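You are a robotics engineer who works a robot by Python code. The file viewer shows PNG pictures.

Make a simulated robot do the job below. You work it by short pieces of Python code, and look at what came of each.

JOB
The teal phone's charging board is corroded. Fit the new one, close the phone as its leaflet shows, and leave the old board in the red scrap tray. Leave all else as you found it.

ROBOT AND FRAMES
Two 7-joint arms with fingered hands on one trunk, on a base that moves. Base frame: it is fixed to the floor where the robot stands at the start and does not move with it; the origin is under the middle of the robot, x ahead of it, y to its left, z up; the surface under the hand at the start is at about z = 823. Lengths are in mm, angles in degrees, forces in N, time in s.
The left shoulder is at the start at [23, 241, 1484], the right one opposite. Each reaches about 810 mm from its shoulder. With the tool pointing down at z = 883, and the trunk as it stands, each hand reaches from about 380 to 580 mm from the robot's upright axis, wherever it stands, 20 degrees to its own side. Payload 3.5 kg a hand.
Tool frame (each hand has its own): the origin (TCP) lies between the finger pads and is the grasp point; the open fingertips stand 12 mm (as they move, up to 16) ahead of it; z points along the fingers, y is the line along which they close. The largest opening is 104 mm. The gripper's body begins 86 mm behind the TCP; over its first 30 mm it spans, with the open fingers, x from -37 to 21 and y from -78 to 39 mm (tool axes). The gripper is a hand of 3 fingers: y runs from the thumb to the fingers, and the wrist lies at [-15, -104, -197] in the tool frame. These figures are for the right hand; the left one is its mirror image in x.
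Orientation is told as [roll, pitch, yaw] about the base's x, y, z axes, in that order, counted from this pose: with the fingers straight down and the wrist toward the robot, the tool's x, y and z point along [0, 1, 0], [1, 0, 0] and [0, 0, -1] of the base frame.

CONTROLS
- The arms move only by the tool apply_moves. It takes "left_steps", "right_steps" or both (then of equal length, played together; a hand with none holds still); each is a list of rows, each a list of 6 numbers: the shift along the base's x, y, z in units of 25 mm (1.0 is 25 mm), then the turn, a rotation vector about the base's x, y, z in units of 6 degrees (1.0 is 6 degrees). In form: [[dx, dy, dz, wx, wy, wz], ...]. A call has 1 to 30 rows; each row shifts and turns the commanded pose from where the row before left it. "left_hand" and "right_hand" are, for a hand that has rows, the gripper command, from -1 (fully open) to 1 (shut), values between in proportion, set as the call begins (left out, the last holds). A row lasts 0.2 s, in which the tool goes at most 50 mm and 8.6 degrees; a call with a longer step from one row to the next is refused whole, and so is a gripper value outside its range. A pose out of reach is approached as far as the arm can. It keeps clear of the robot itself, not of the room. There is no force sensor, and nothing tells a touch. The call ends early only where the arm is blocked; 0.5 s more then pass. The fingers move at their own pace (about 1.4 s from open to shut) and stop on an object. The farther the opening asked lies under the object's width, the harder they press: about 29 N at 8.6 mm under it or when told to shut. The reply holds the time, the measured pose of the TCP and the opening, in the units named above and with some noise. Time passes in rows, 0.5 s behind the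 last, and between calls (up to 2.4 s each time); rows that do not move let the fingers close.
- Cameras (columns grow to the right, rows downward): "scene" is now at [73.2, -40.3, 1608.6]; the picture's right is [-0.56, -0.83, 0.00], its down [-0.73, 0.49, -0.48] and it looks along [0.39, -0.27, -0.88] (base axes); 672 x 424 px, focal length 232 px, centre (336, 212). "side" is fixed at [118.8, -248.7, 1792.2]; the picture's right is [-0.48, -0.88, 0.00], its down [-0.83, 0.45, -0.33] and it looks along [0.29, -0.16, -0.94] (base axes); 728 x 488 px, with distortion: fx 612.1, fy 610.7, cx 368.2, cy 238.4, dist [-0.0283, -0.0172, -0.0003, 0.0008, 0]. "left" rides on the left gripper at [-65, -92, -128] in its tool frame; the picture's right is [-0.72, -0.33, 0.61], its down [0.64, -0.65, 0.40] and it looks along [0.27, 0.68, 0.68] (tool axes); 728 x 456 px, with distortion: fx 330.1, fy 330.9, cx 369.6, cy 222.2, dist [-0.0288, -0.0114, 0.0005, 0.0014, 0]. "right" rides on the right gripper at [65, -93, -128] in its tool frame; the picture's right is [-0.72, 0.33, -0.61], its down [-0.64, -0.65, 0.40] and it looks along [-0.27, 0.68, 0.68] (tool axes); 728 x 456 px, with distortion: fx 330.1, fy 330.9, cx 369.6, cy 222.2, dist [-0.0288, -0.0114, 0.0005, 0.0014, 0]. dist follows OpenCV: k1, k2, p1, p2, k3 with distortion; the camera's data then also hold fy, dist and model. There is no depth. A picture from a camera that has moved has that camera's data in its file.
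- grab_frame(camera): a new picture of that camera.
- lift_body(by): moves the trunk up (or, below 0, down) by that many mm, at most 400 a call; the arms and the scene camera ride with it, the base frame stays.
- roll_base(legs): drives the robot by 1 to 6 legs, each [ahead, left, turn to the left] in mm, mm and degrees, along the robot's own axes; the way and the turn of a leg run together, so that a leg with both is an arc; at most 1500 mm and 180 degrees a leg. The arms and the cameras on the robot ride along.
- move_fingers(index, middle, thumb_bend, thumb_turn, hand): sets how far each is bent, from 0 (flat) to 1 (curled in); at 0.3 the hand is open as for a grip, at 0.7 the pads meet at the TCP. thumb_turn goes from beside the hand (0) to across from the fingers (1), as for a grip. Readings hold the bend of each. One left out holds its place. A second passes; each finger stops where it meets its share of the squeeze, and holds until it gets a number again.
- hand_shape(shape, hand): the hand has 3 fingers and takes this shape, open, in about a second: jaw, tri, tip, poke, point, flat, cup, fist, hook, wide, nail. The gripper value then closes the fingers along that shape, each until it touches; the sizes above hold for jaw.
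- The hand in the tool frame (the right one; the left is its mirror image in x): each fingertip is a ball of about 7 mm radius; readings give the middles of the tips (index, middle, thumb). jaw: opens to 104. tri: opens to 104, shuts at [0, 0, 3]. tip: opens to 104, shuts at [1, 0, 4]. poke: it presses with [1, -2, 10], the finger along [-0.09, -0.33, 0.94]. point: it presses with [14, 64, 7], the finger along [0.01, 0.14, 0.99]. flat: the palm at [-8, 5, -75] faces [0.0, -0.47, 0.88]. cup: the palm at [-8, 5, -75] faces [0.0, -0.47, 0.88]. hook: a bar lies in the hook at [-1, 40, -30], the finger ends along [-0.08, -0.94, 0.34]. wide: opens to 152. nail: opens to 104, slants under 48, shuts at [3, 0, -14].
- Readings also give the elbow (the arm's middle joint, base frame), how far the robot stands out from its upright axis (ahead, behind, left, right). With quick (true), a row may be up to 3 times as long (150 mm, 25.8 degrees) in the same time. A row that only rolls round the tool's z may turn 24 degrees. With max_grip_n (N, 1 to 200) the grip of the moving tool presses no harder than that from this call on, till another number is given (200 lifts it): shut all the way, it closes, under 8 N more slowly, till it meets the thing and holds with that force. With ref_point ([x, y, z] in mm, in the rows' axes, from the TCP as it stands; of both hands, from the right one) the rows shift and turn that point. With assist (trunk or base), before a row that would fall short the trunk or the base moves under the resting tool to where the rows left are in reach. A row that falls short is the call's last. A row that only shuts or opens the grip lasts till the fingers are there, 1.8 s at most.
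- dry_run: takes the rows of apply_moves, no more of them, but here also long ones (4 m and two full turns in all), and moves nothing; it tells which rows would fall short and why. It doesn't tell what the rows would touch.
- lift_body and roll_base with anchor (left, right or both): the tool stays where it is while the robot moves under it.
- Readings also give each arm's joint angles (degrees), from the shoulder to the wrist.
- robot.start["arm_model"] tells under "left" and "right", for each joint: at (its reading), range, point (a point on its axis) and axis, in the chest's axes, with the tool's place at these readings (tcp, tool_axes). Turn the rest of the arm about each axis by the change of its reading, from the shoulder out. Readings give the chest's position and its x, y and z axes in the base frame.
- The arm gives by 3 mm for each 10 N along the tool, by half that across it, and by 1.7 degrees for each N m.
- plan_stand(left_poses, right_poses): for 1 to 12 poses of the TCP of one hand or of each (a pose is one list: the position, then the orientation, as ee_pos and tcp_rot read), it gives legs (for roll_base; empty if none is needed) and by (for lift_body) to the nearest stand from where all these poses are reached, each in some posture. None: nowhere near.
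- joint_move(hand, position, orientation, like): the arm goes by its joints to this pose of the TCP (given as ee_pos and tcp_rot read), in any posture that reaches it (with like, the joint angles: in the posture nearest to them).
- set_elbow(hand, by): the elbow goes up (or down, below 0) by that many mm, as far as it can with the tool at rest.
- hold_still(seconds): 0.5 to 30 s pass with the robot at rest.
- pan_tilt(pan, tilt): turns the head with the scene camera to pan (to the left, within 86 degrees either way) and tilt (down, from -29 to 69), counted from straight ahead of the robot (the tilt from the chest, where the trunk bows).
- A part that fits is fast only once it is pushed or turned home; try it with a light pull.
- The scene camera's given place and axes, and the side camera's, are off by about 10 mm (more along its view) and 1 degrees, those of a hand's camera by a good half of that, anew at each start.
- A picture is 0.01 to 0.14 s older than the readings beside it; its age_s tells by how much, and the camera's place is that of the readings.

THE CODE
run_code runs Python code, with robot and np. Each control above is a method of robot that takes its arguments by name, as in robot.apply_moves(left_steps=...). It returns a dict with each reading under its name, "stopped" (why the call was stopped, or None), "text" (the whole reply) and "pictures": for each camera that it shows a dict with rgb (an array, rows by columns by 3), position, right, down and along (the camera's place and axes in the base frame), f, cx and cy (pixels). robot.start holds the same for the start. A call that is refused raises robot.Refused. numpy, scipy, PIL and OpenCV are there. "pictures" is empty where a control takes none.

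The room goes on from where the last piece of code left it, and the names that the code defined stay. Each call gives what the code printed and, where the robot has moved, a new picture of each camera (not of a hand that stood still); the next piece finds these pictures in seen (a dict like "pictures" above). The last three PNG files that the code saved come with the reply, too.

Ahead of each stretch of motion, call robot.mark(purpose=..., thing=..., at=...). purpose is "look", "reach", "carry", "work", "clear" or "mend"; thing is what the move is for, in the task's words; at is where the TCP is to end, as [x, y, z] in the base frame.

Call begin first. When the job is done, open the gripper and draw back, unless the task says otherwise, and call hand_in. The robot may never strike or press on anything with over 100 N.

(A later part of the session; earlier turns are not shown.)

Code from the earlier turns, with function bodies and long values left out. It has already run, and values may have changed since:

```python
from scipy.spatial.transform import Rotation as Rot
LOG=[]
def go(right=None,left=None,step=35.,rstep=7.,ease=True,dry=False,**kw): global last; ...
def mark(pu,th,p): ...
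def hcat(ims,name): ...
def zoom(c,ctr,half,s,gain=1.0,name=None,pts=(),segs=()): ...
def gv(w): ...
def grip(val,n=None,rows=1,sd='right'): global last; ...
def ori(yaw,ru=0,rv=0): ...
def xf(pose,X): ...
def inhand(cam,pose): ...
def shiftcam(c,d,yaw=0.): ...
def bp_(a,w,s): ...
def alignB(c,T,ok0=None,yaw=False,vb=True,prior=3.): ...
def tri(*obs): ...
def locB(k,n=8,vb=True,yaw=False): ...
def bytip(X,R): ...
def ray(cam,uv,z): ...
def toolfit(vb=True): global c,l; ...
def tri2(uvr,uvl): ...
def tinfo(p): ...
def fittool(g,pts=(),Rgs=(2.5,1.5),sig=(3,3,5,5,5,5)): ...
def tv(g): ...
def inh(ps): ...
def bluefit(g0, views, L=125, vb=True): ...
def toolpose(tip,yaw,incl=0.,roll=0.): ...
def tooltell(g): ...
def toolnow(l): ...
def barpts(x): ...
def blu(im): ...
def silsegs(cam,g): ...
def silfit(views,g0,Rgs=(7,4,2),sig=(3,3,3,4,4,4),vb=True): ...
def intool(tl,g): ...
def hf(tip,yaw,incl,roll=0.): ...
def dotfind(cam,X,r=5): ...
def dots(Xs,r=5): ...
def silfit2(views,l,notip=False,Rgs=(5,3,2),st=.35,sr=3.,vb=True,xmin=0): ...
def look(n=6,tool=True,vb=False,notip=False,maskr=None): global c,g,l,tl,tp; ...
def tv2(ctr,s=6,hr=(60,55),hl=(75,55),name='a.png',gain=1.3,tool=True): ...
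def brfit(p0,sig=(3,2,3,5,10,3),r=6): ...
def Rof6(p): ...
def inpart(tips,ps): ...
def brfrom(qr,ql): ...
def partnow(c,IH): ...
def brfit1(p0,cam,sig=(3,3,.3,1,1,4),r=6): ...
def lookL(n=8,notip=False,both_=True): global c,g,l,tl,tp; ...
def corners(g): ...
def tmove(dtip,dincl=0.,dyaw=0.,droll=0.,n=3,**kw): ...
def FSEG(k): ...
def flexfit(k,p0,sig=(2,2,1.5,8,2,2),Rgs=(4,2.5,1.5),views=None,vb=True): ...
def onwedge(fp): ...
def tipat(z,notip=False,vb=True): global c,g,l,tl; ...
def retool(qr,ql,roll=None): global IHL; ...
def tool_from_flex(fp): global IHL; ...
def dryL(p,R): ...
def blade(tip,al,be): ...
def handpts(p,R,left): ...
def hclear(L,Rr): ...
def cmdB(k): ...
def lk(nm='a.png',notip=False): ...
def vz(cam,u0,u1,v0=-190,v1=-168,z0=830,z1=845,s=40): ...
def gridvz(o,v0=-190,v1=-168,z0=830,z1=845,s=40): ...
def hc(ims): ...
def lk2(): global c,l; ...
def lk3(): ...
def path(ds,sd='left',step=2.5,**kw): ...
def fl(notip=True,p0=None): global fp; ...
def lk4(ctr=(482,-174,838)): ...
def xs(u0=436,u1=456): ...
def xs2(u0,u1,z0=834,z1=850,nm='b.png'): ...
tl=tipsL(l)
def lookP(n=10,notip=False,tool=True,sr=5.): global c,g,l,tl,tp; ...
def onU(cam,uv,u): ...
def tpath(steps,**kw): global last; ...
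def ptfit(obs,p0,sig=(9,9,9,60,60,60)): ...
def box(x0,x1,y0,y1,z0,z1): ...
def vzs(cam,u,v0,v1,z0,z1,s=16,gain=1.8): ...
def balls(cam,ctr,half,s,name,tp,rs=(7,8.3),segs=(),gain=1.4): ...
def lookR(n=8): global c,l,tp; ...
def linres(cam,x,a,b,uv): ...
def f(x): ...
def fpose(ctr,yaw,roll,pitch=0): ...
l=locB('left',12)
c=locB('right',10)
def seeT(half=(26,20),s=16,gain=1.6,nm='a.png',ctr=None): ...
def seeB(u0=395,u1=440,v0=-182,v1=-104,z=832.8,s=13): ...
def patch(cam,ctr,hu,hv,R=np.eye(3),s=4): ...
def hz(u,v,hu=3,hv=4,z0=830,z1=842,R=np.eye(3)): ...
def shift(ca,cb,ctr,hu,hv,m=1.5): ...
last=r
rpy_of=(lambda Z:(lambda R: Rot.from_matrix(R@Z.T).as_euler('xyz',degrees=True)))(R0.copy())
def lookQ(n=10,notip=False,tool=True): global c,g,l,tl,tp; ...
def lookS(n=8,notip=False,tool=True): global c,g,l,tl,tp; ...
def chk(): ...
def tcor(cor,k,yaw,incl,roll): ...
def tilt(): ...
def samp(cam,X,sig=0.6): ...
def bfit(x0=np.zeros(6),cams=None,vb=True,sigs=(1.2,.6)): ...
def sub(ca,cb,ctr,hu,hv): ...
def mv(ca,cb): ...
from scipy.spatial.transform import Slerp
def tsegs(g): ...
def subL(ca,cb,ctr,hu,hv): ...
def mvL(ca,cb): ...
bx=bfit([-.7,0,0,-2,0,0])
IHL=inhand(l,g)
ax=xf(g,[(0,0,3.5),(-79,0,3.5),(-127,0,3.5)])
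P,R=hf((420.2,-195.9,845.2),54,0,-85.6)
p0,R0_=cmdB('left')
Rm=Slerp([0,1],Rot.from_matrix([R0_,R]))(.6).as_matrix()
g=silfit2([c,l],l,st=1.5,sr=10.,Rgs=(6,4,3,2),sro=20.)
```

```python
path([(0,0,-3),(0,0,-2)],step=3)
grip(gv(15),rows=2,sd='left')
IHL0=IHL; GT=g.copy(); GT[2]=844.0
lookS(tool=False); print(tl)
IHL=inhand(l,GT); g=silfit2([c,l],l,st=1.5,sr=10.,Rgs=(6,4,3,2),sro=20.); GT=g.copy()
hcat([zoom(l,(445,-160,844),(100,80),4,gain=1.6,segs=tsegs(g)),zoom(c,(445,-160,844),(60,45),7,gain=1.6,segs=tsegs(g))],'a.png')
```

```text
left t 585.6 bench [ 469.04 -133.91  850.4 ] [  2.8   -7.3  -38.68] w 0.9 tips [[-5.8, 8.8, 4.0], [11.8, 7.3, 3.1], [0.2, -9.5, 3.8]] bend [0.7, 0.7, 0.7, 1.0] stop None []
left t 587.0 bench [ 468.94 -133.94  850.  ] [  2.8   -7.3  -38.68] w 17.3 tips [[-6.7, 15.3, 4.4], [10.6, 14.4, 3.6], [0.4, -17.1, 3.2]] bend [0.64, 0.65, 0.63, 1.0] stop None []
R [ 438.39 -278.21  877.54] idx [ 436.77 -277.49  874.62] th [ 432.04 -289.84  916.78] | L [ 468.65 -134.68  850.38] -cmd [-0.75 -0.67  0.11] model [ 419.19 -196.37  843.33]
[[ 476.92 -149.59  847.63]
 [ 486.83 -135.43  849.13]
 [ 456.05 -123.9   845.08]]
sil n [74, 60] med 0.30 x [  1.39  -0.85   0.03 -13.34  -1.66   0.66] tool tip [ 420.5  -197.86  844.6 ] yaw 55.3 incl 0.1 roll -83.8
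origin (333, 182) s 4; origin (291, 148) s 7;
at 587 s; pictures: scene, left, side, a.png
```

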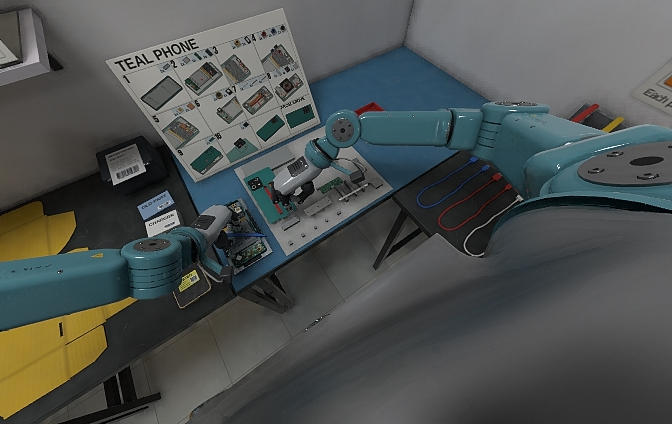

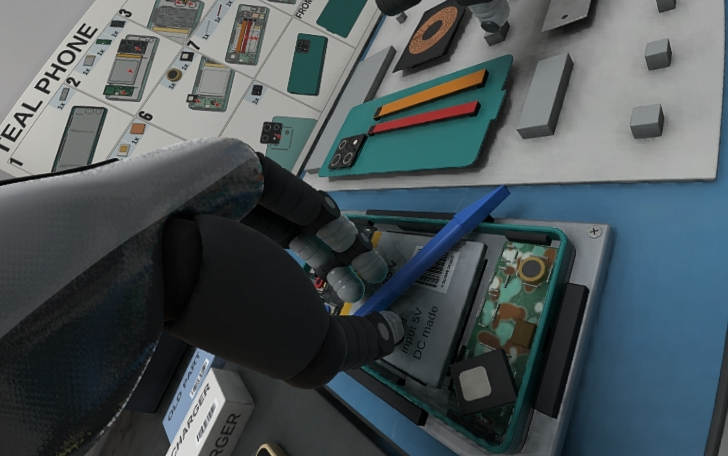

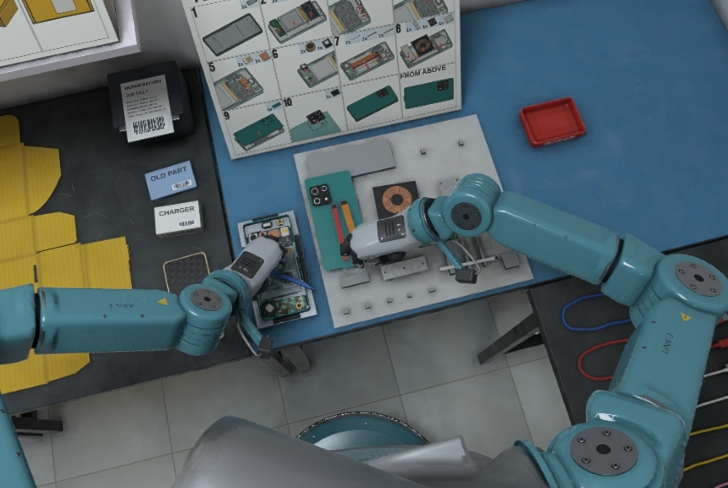

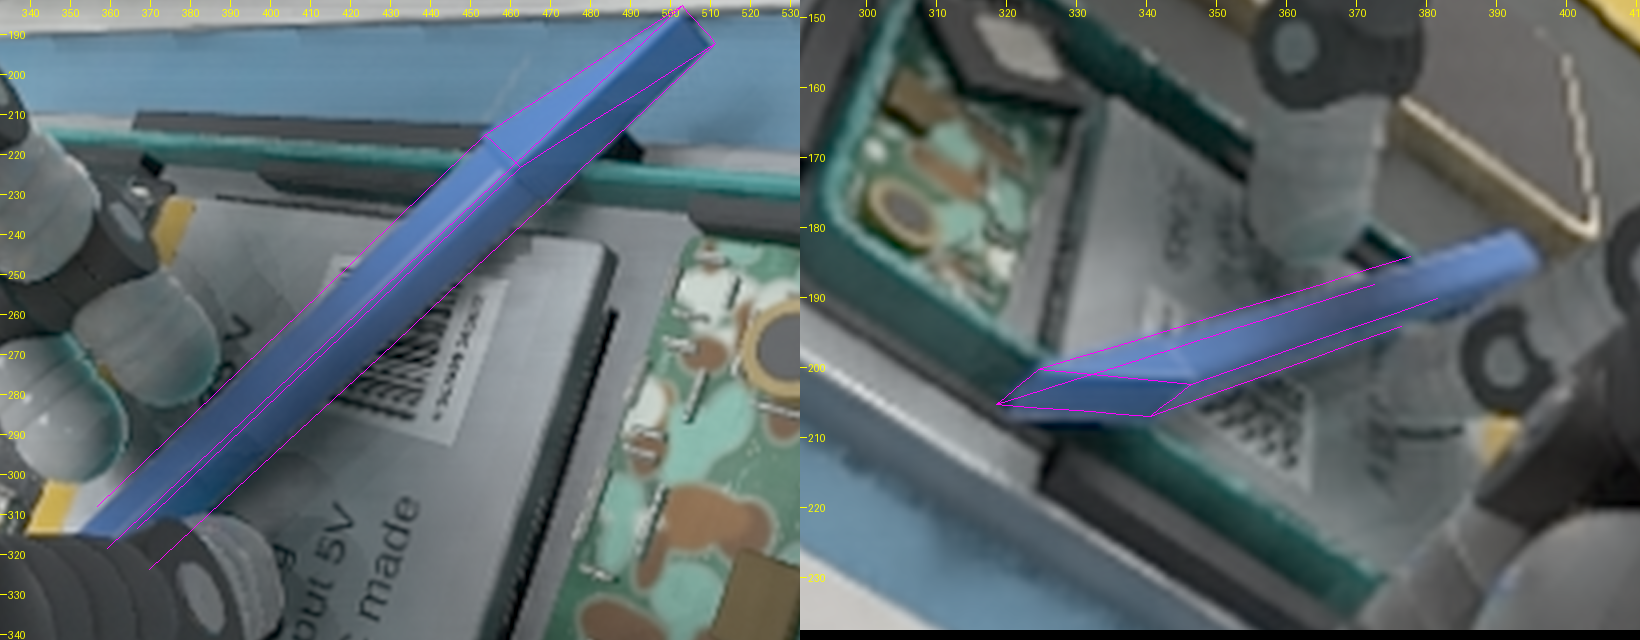

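```python
Rr=ori(-34.7); hy=Rr[:,1]; print(Rr.round(2))
A0=np.array([470.1,-132.5,0])
Pth=A0+18.1*hy+[0,0,861.5]
p0,R0_=cmdB('left')
go(left=[(p0+[0,0,12],Rr),(Pth+[0,0,1.5],Rr),(Pth,Rr)],step=8,ease=False)
lookS(tool=False); print(tl, 'thumb rel axis',(tl[2]-A0)@hy)
hcat([balls(l,(465,-135,850),(70,60),5,None,tl,segs=tsegs(GT)),balls(c,(465,-135,850),(45,38),8,None,tl,segs=tsegs(GT))],'a.png')
```

```text
[[ 0.57  0.82  0.  ]
 [ 0.82 -0.57  0.  ]
 [ 0.    0.   -1.  ]]
left t 588.1 bench [ 483.26 -143.08  861.1 ] [  0.2    0.2  -34.78] w 15.6 tips [[-6.7, 15.3, 4.4], [10.6, 14.4, 3.6], [-0.6, -15.0, 3.1]] bend [0.64, 0.65, 0.64, 1.0] stop None []
R [ 438.28 -278.11  877.35] idx [ 436.66 -277.39  874.44] th [ 431.94 -289.75  916.59] | L [ 483.3  -143.36  861.45] -cmd [-1.68 -0.56 -0.05] model [ 437.27 -206.71  858.86]
[[ 492.04 -157.57  856.99]
 [ 501.17 -142.85  857.83]
 [ 470.63 -135.29  858.4 ]] thumb rel axis 2.0240512592908444
origin (334, 275) s 5; origin (328, 147) s 8;
at 588 s; pictures: scene, left, side, a.png
```

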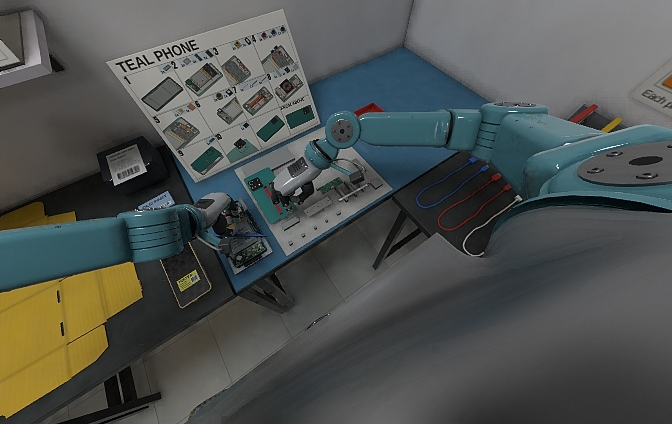

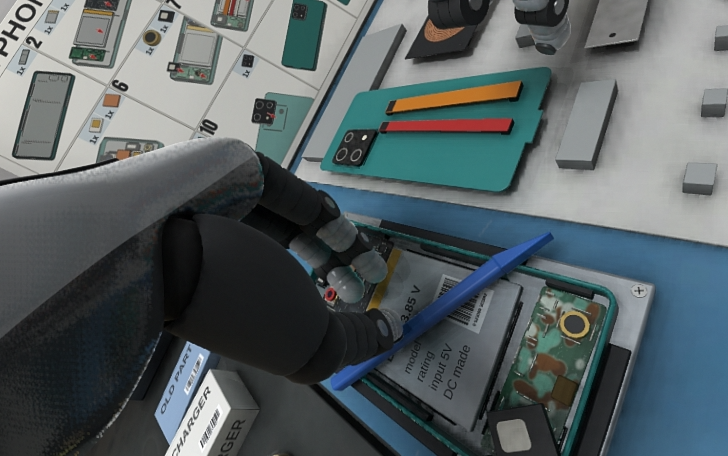

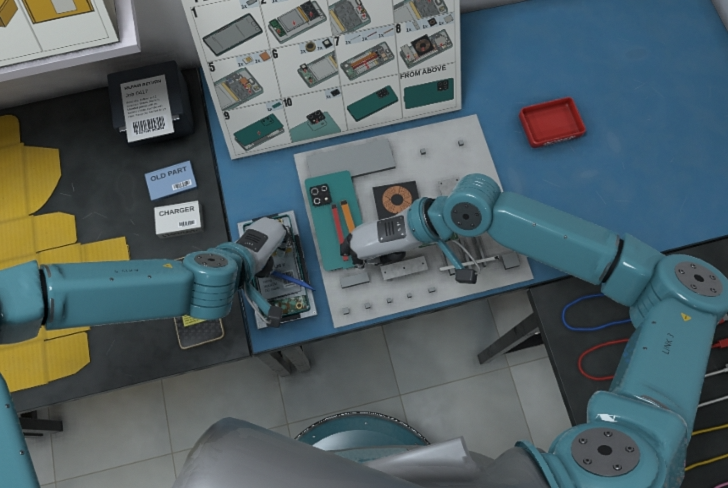

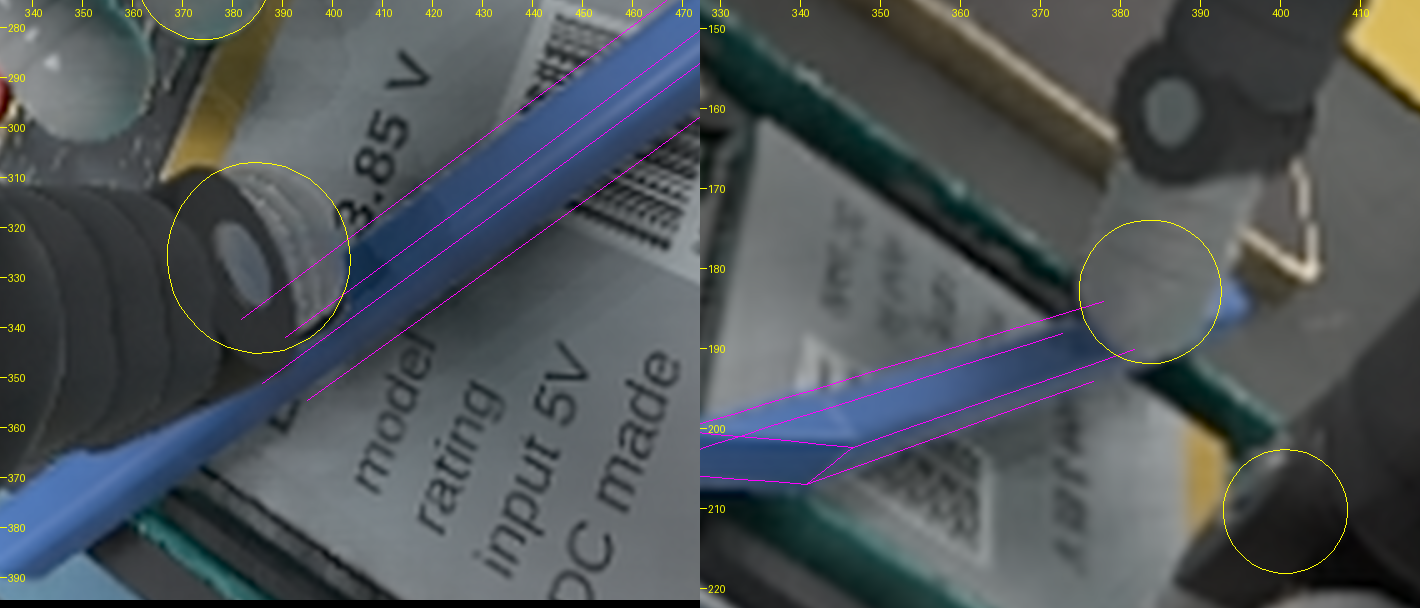

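```python
path([(0,0,-6.3),tuple(-12.5*hy)],step=3)
lookS(tool=False); print(tl, 'thumb rel axis',(tl[2]-A0)@hy)
hcat([zoom(l,(445,-160,844),(100,80),4,gain=1.6,segs=tsegs(GT)),zoom(c,(445,-160,844),(60,45),7,gain=1.6,segs=tsegs(GT))],'a.png')
```

```text
left t 590.0 bench [ 475.49 -137.58  855.2 ] [  0.2    0.2  -34.68] w 15.2 tips [[-6.7, 15.3, 4.4], [10.6, 14.4, 3.6], [0.6, -18.4, 4.1]] bend [0.64, 0.65, 0.64, 1.0] stop None []
R [ 438.32 -278.07  877.62] idx [ 436.7  -277.35  874.7 ] th [ 431.97 -289.7   916.86] | L [ 474.09 -136.4   855.36] -cmd [-0.62 -0.71  0.16] model [ 428.11 -199.78  852.77]
[[ 482.84 -150.61  850.92]
 [ 491.96 -135.88  851.75]
 [ 459.3  -125.41  851.29]] thumb rel axis -12.910485788637962
origin (350, 197) s 4; origin (291, 148) s 7;
at 590 s; pictures: scene, left, side, a.png
```

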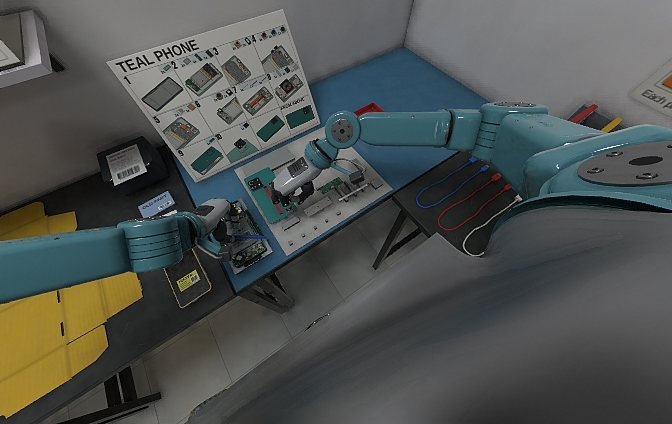

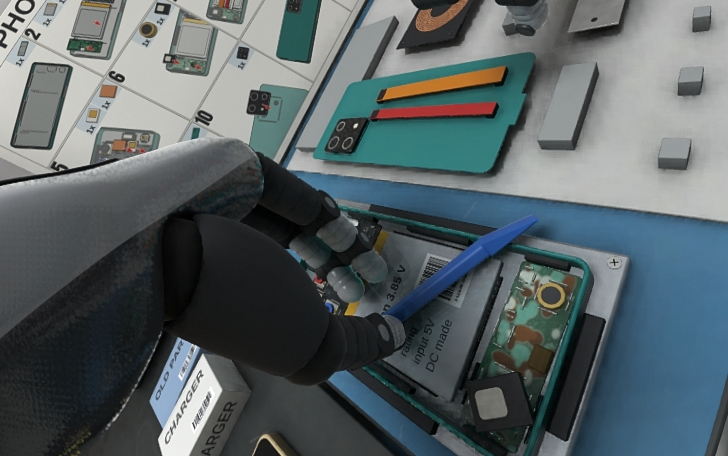

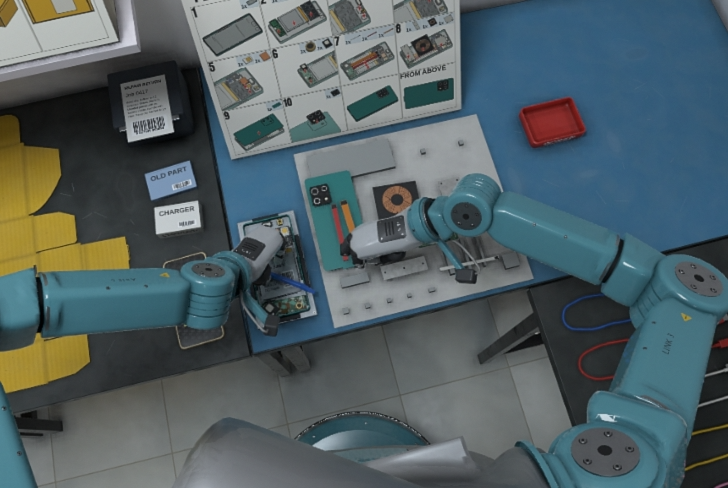

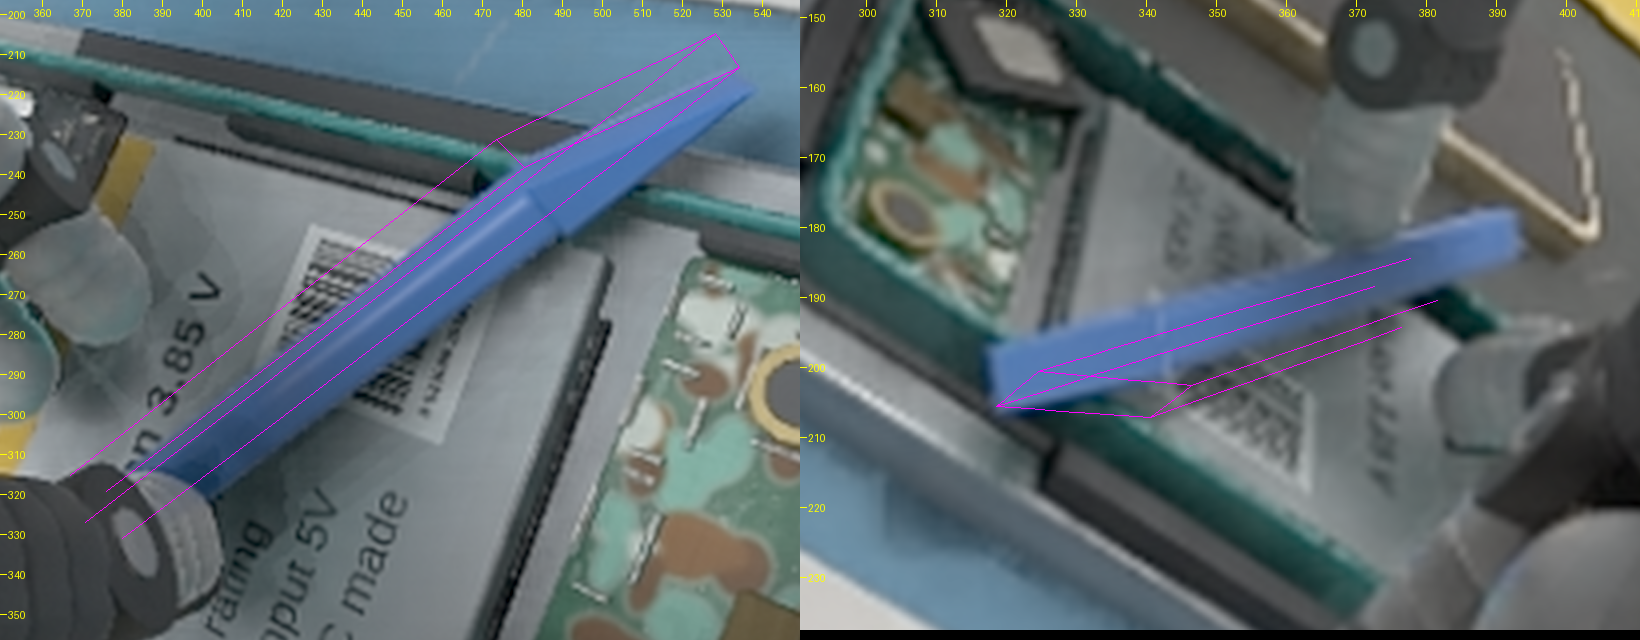

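```python
gg=toolpose((417.3,-195.7,841.3),55.3,0,-15); IHL=inhand(l,gg)
g=silfit2([c,l],l,st=1.5,sr=10.,Rgs=(6,4,3,2),sro=30.); GT=g.copy()
hcat([zoom(l,(445,-160,844),(100,80),4,gain=1.6,segs=tsegs(GT)),zoom(c,(445,-160,844),(60,45),7,gain=1.6,segs=tsegs(GT))],'a.png')
ax=xf(g,[(0,0,3.5),(-82,0,3.5),(-127,0,3.5)]); print(ax, (ax-l['tcp'])@l['Rt'])
```

```text
sil n [87, 49] med 0.33 x [-0.71  2.58  0.58  1.86 -0.37 -0.29] tool tip [ 419.7  -196.52  841.89] yaw 55.1 incl -0.4 roll -13.1
origin (350, 197) s 4; origin (291, 148) s 7; [[ 420.37 -196.95  845.3 ]
 [ 467.27 -129.69  844.67]
 [ 493.01  -92.78  844.33]] [[-80.39  -9.64   9.94]
 [  1.61  -9.4   10.7 ]
 [ 46.61  -9.26  11.12]]
at 590 s; pictures: a.png
```

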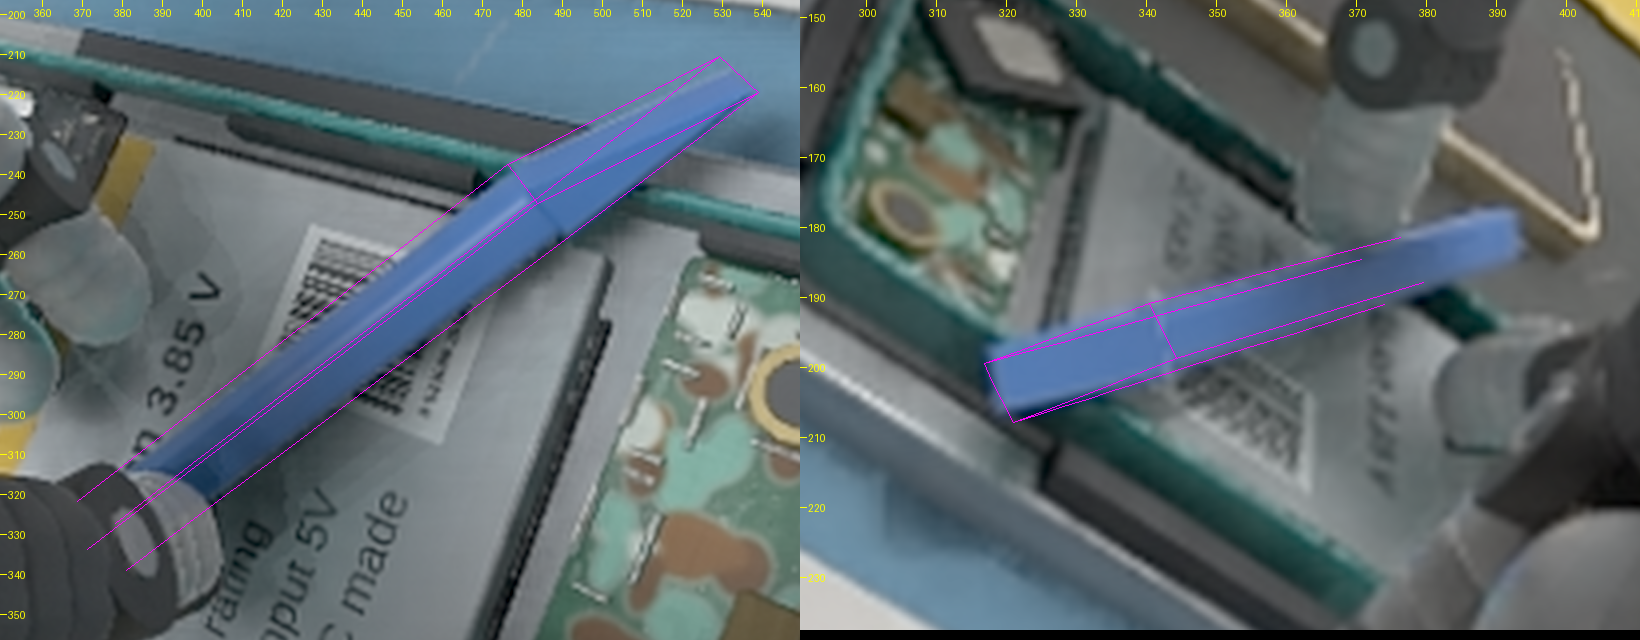

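```python
path([tuple(-7*hy+[0,0,-2])],step=3)
lookS(tool=False); print(tl, 'thumb rel axis',(tl[2]-A0)@hy)
gg=toolpose((417.7,-195.7,840.5),55.3,0,0); IHL=inhand(l,gg)
g=silfit2([c,l],l,st=1.5,sr=10.,Rgs=(6,4,3,2),sro=10.); GT=g.copy()
hcat([zoom(l,(445,-160,844),(100,80),4,gain=1.6,segs=tsegs(GT)),zoom(c,(445,-160,844),(60,45),7,gain=1.6,segs=tsegs(GT))],'a.png')
ax=xf(g,[(0,0,3.5),(-88,0,3.5),(-127,0,3.5)]); print(ax, (ax-l['tcp'])@l['Rt'])
```

```text
left t 590.9 bench [ 468.54 -134.35  854.8 ] [  0.2    0.1  -34.78] w 16.6 tips [[-6.7, 15.3, 4.4], [10.6, 14.4, 3.6], [0.4, -15.9, 2.8]] bend [0.64, 0.65, 0.63, 1.0] stop None []
R [ 438.37 -278.23  877.6 ] idx [ 436.75 -277.51  874.69] th [ 432.02 -289.86  916.84] | L [ 468.77 -132.69  854.29] -cmd [-0.18 -0.98  1.09] model [ 411.94 -191.94  840.17]
[[ 477.52 -146.9   849.86]
 [ 486.64 -132.18  850.7 ]
 [ 455.94 -123.28  851.51]] thumb rel axis -16.891279663915135
sil n [78, 58] med 0.29 x [-0.04  3.97 -0.37 -2.17  0.09 -2.05] tool tip [ 418.13 -195.86  840.03] yaw 53.3 incl 0.1 roll -2.2
origin (342, 185) s 4; origin (290, 148) s 7; [[ 418.23 -195.94  843.53]
 [ 470.89 -125.43  843.62]
 [ 494.22  -94.18  843.66]] [[-80.81  -5.42  10.57]
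 [  7.14  -2.39  10.69]
 [ 46.12  -1.04  10.75]]
at 591 s; pictures: scene, left, side, a.png
```

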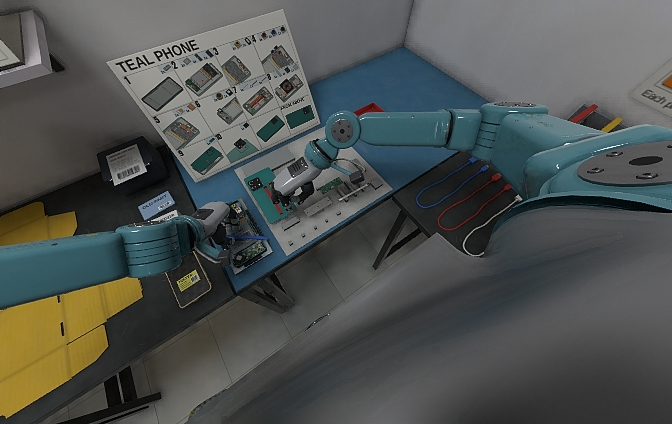

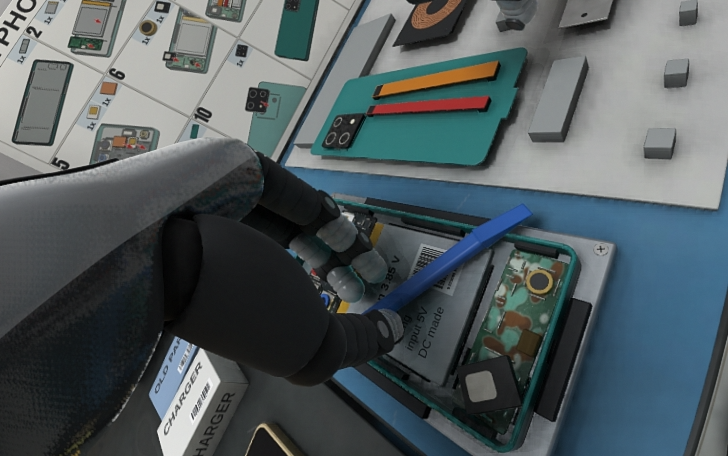

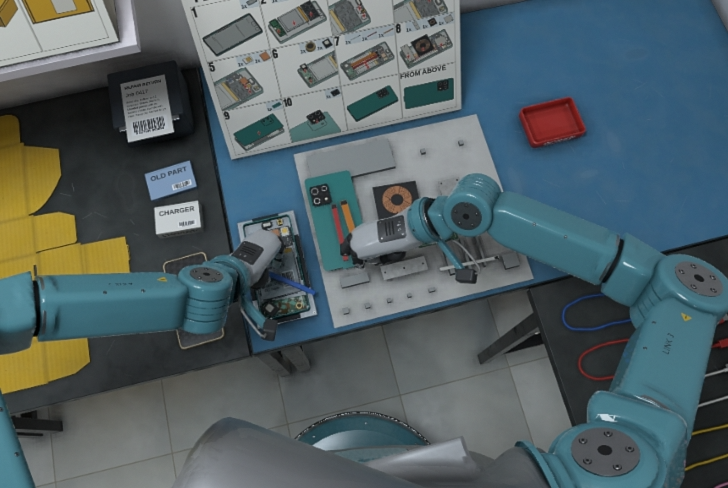

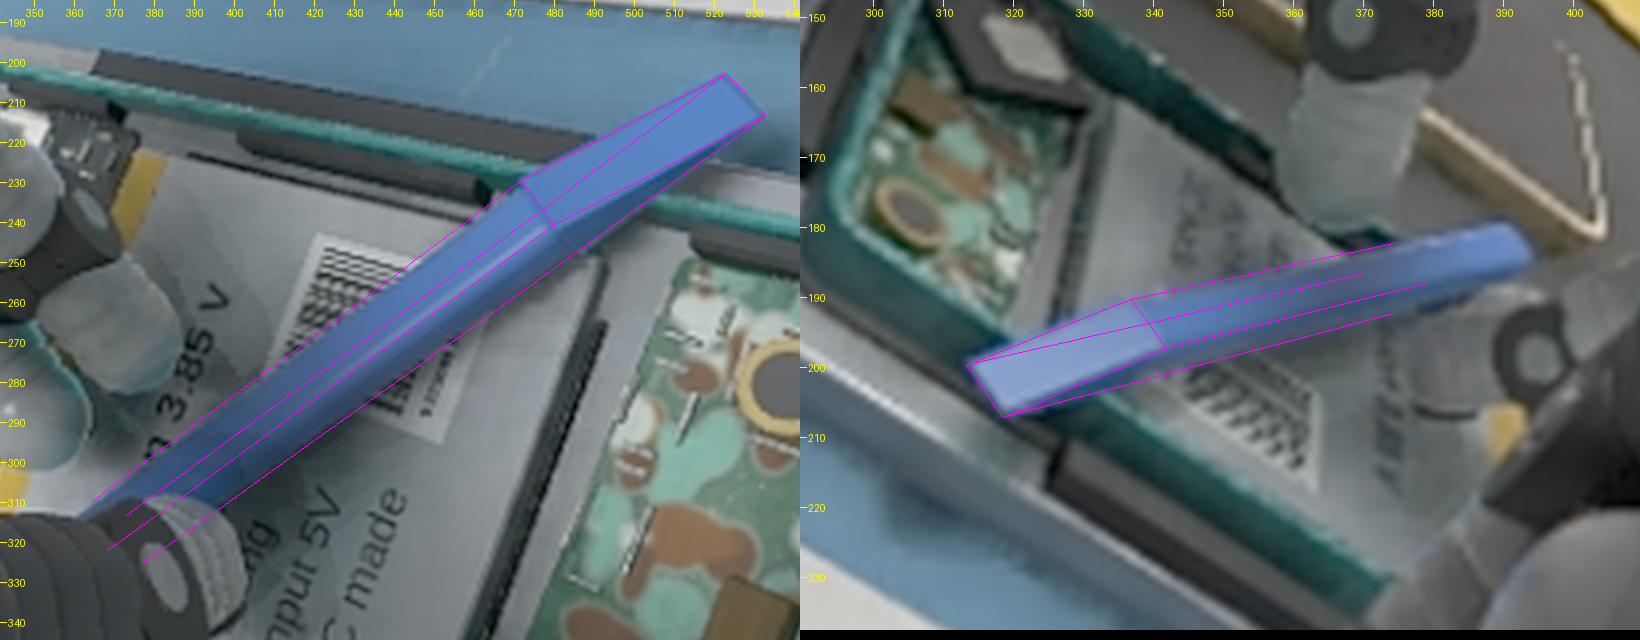

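```python
prev=None
for r in LOG:
    if r.get('time_s',0)>330 and 'left_width' in r:
        ft=np.array(r['left_fingertips']); s=(round(r['left_width']/2),)
        if r['left_width']<12 and (prev is None or r['time_s']-prev>6):
            print(r['time_s'],r['left_width'],r['left_bend'],ft.tolist(),r['left_shape']); prev=r['time_s']
```

```text
330.5 0.1 [0.7, 0.7, 0.67, 1.0] [[-6.6, 5.1, 3.8], [12.1, 6.0, 3.6], [0.2, -11.7, 3.3]] jaw
337.2 1.5 [0.7, 0.7, 0.67, 1.0] [[-6.7, 4.8, 3.0], [12.4, 5.8, 4.2], [-1.3, -12.1, 2.8]] jaw
345.0 1.8 [0.7, 0.7, 0.66, 1.0] [[-6.7, 4.8, 3.0], [12.4, 5.8, 4.2], [-0.3, -13.2, 2.5]] jaw
351.4 1.8 [0.71, 0.7, 0.66, 1.0] [[-7.7, 4.6, 4.0], [11.1, 6.3, 3.8], [-1.3, -13.5, 3.2]] jaw
358.1 2.3 [0.71, 0.7, 0.66, 1.0] [[-7.7, 4.6, 4.0], [11.6, 5.1, 3.3], [-1.6, -12.7, 2.9]] jaw
364.6 2.2 [0.7, 0.7, 0.66, 1.0] [[-7.7, 4.6, 4.0], [11.1, 6.3, 4.2], [-2.1, -12.1, 2.7]] jaw
371.7 2.3 [0.7, 0.7, 0.66, 1.0] [[-8.4, 4.6, 4.4], [11.1, 6.3, 4.2], [-1.9, -13.2, 2.2]] jaw
379.1 1.4 [0.7, 0.7, 0.66, 1.0] [[-8.3, 4.3, 3.1], [11.1, 6.3, 4.2], [-1.0, -11.6, 3.6]] jaw
385.7 0.9 [0.7, 0.7, 0.66, 1.0] [[-8.3, 4.3, 3.1], [11.1, 6.3, 4.2], [-1.0, -11.6, 3.6]] jaw
392.0 0.9 [0.7, 0.7, 0.66, 1.0] [[-8.3, 4.3, 3.1], [11.1, 6.3, 4.2], [-1.0, -11.6, 3.6]] jaw
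403.4 2.2 [0.7, 0.7, 0.66, 1.0] [[-7.6, 6.1, 4.1], [11.1, 6.3, 4.2], [-1.2, -12.8, 3.2]] jaw
410.0 2.2 [0.7, 0.7, 0.66, 1.0] [[-7.6, 6.1, 4.1], [11.1, 6.3, 4.2], [-1.2, -12.8, 3.2]] jaw
416.5 2.1 [0.7, 0.7, 0.66, 1.0] [[-7.6, 6.1, 4.1], [9.4, 5.3, 3.8], [-2.3, -12.2, 2.9]] jaw
422.7 1.5 [0.7, 0.7, 0.67, 1.0] [[-7.6, 6.1, 4.1], [9.4, 5.3, 3.8], [-1.9, -11.7, 2.8]] jaw
429.6 1.8 [0.7, 0.7, 0.67, 1.0] [[-7.6, 6.1, 4.1], [9.4, 5.3, 3.8], [-1.9, -11.7, 2.8]] jaw
436.4 2.7 [0.68, 0.71, 0.66, 1.0] [[-4.8, 7.3, 5.1], [10.3, 4.7, 4.3], [-2.5, -10.8, 1.6]] jaw
443.2 1.0 [0.7, 0.7, 0.67, 1.0] [[-4.6, 5.1, 4.1], [9.6, 6.8, 3.9], [0.5, -10.3, 2.5]] jaw
450.5 0.7 [0.7, 0.71, 0.67, 1.0] [[-5.7, 4.8, 3.9], [11.1, 5.0, 3.8], [-1.2, -9.5, 2.2]] jaw
457.3 1.0 [0.71, 0.71, 0.67, 1.0] [[-5.7, 4.8, 3.9], [12.1, 4.5, 4.7], [-0.3, -9.2, 2.0]] jaw
463.9 1.2 [0.71, 0.71, 0.67, 1.0] [[-7.7, 2.7, 3.2], [9.4, 3.7, 3.1], [-0.3, -9.2, 2.0]] jaw
470.5 1.1 [0.71, 0.71, 0.67, 1.0] [[-6.0, 3.9, 4.5], [10.4, 4.0, 3.7], [-1.1, -10.3, 1.7]] jaw
476.9 0.6 [0.71, 0.71, 0.67, 1.0] [[-5.4, 2.7, 3.2], [10.4, 4.0, 3.7], [-0.2, -9.9, 2.4]] jaw
484.2 1.1 [0.71, 0.71, 0.66, 1.0] [[-5.9, 3.2, 2.9], [11.2, 4.2, 3.8], [-0.8, -10.8, 2.1]] jaw
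491.9 1.0 [0.7, 0.71, 0.67, 1.0] [[-9.7, 4.1, 4.2], [10.5, 4.9, 3.3], [0.1, -9.8, 1.3]] jaw
498.5 0.9 [0.71, 0.7, 0.67, 1.0] [[-5.1, 4.2, 4.1], [11.1, 5.2, 3.7], [1.0, -10.1, 2.2]] jaw
506.1 1.3 [0.71, 0.71, 0.67, 1.0] [[-4.6, 4.0, 3.0], [12.0, 5.2, 2.3], [1.0, -10.1, 2.2]] jaw
512.2 0.4 [0.7, 0.71, 0.67, 1.0] [[-6.7, 5.9, 3.6], [11.0, 3.7, 3.1], [-0.5, -9.7, 1.9]] jaw
518.6 10.7 [0.7, 0.69, 0.63, 1.0] [[-5.5, 7.4, 3.9], [11.4, 8.7, 3.1], [-0.4, -15.3, 2.6]] jaw
526.4 2.5 [0.7, 0.7, 0.67, 1.0] [[-6.4, 5.7, 4.1], [10.4, 5.3, 3.8], [0.2, -9.6, 2.5]] jaw
542.0 3.2 [0.69, 0.69, 0.69, 1.0] [[-6.9, 9.2, 4.2], [10.5, 8.4, 4.8], [-0.5, -9.7, 3.2]] jaw
548.6 0.9 [0.7, 0.69, 0.69, 1.0] [[-7.0, 7.2, 3.6], [11.8, 7.6, 3.9], [0.3, -8.9, 3.1]] jaw
555.2 2.2 [0.7, 0.7, 0.69, 1.0] [[-2.4, 5.7, 2.9], [10.7, 7.0, 2.6], [-0.8, -10.5, 3.3]] jaw
562.0 1.0 [0.7, 0.7, 0.69, 1.0] [[-7.9, 7.2, 4.1], [10.2, 7.1, 4.0], [0.4, -9.4, 3.5]] jaw
569.1 0.4 [0.67, 0.71, 0.73, 0.99] [[-6.3, 9.2, 4.9], [11.4, 4.2, 1.9], [-7.0, -4.8, 2.2]] jaw
575.2 0.0 [0.74, 0.68, 0.72, 1.0] [[-6.4, -6.1, -0.5], [11.3, 9.5, 5.0], [11.6, -1.3, -1.1]] jaw
581.8 1.3 [0.7, 0.7, 0.69, 1.0] [[-5.8, 8.8, 4.0], [11.0, 7.3, 3.7], [0.7, -9.6, 3.1]] jaw
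at 591 s; pictures: none, as the robot has not moved
```

```python
Rr=ori(-36.7); off=l['tcp']-cmdB('left')[0]; print(off)
Pg=np.array([470.9,-125.4,847.9])-off*[1,1,.8]
mark('reach','pry tool',Pg)
go(left=[(Pg+[0,0,4],Rr),(Pg,Rr)],step=4,ease=False)
lookS(tool=False); print(tl); ax=xf(GT,[(0,0,3.5),(-88,0,3.5),(-127,0,3.5)]); print((ax-l['tcp'])@l['Rt'])
hcat([zoom(l,(445,-160,844),(100,80),4,gain=1.6,segs=tsegs(GT)),zoom(c,(445,-160,844),(60,45),7,gain=1.6,segs=tsegs(GT))],'a.png')
```

```text
[-0.18 -0.98  1.09]
left t 592.0 bench [ 470.45 -125.57  848.1 ] [  0.2    0.   -36.58] w 16.6 tips [[-6.7, 15.3, 4.4], [10.6, 14.4, 3.6], [0.4, -15.9, 2.8]] bend [0.64, 0.65, 0.63, 1.0] stop None []
R [ 438.36 -278.18  877.55] idx [ 436.73 -277.46  874.64] th [ 432.   -289.81  916.79] | L [ 470.45 -125.08  847.74] -cmd [-0.63 -0.66  0.71] model [ 417.5  -186.5   833.88]
[[ 478.77 -139.56  843.31]
 [ 488.34 -125.12  844.17]
 [ 457.92 -115.29  844.95]]
[[-88.04   0.22   3.92]
 [ -0.04   0.56   4.12]
 [ 38.96   0.71   4.21]]
origin (343, 164) s 4; origin (291, 148) s 7;
at 592 s; pictures: scene, left, side, a.png
```

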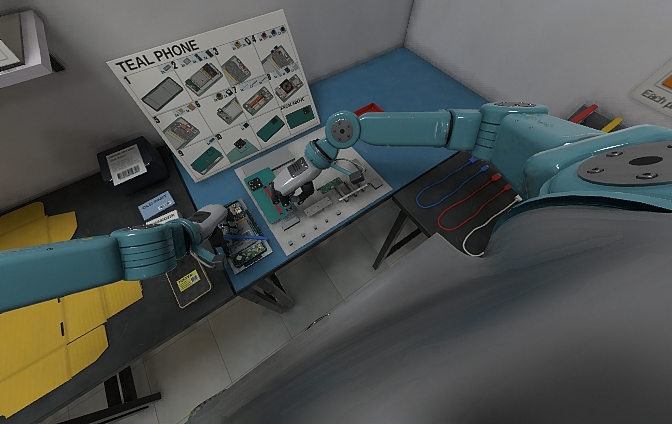

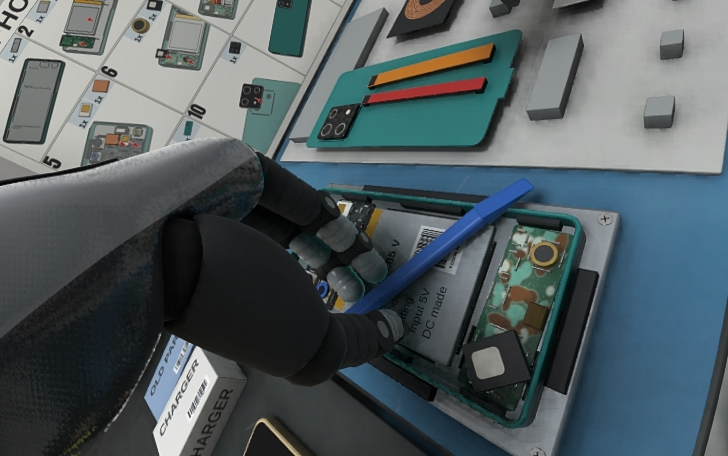

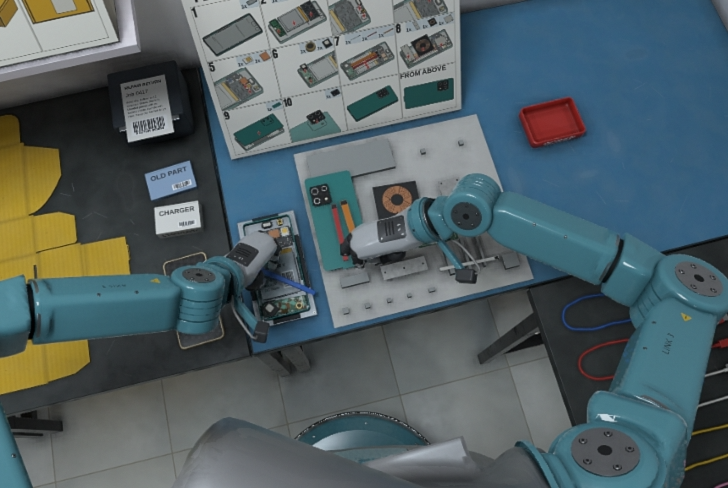

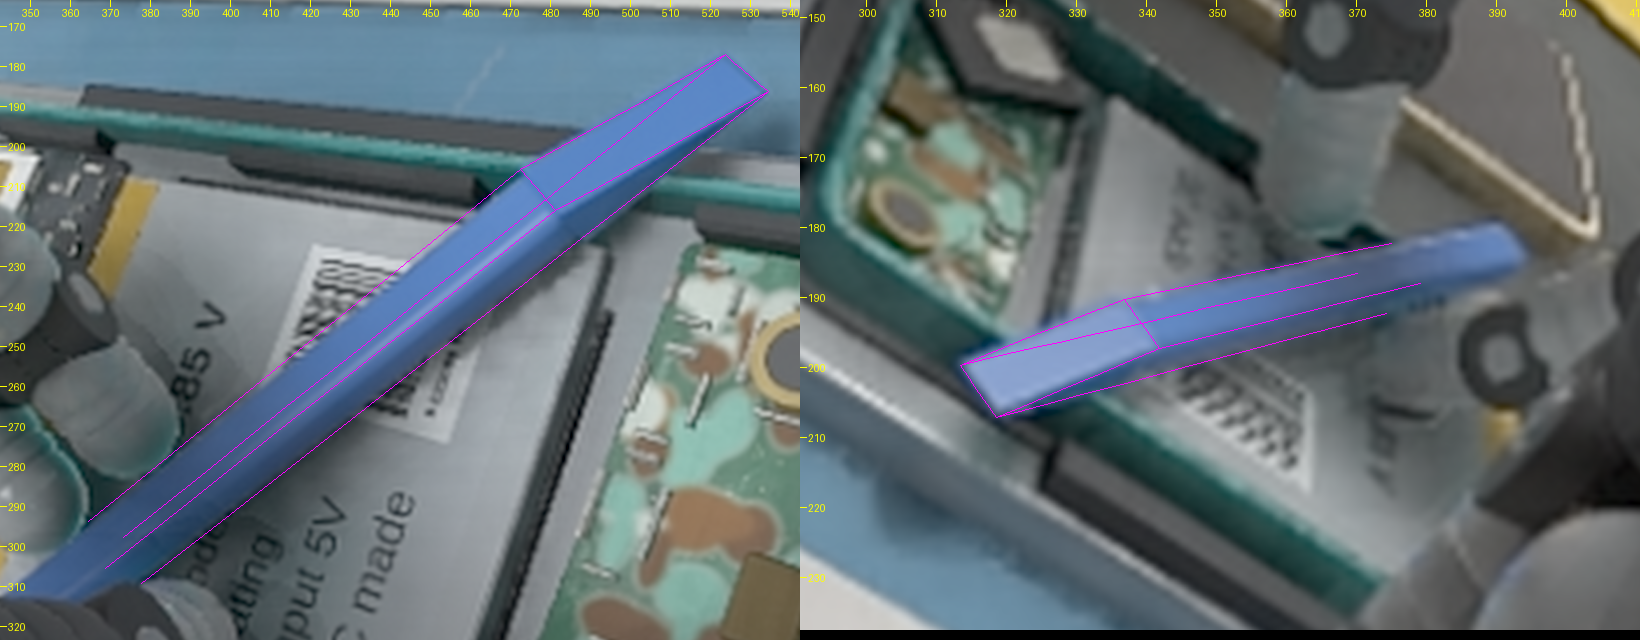

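```python
grip(1,n=9,rows=3,sd='left')
IHL=inhand(l,GT)
mark('work','old charging board',(492,-143,870))
path([(0,0,4),(0,0,5)],step=5)
lookS(tool=False); print(tl)
g=silfit2([c,l],l,st=1.5,sr=10.,Rgs=(6,4,3,2),sro=15.); IHL=inhand(l,g); print(IHL[0])
hcat([zoom(l,(445,-160,852),(100,80),4,gain=1.6,segs=tsegs(g)),zoom(c,(445,-160,852),(60,45),7,gain=1.6,segs=tsegs(g))],'a.png')
bx=bfit(bx)
```

```text
left t 593.3 bench [ 470.4  -125.38  847.9 ] [  0.2    0.1  -36.48] w 5.0 tips [[-6.2, 8.4, 5.0], [11.7, 7.3, 4.3], [-0.9, -11.1, 2.8]] bend [0.7, 0.7, 0.67, 1.0] stop None []
left t 594.0 bench [ 471.35 -123.89  856.2 ] [  0.3    0.1  -36.48] w 4.5 tips [[-4.7, 7.8, 3.9], [11.0, 7.5, 4.2], [-0.9, -11.1, 2.8]] bend [0.7, 0.7, 0.67, 1.0] stop None []
R [ 438.4  -278.24  877.6 ] idx [ 436.78 -277.52  874.68] th [ 432.05 -289.88  916.83] | L [ 471.08 -124.35  855.82] -cmd [ 0.    0.07 -0.21] model [ 418.72 -195.09  848.07]
[[ 474.56 -132.76  851.91]
 [ 483.67 -119.97  851.67]
 [ 461.64 -118.45  853.01]]
sil n [56, 60] med 0.20 x [ 0.   -3.1   0.82  2.41 -0.82  4.42] tool tip [ 422.4  -197.54  850.25] yaw 57.6 incl -0.7 roll 0.3
[-87.81   4.5    5.24]
origin (345, 163) s 4; origin (296, 142) s 7; board d [-0.25 -0.72 -0.08] yaw,roll,pitch [-2.2  0.  -0. ] rms 0.22
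corners NL,FL,FR,NR [[400.6, -108.6, 832.6], [424.5, -109.5, 832.6], [421.8, -179.5, 832.6], [397.9, -178.5, 832.6]] far edge mid [[ 423.4 -138.5  832.6]]
at 594 s; pictures: scene, left, side, a.png
```

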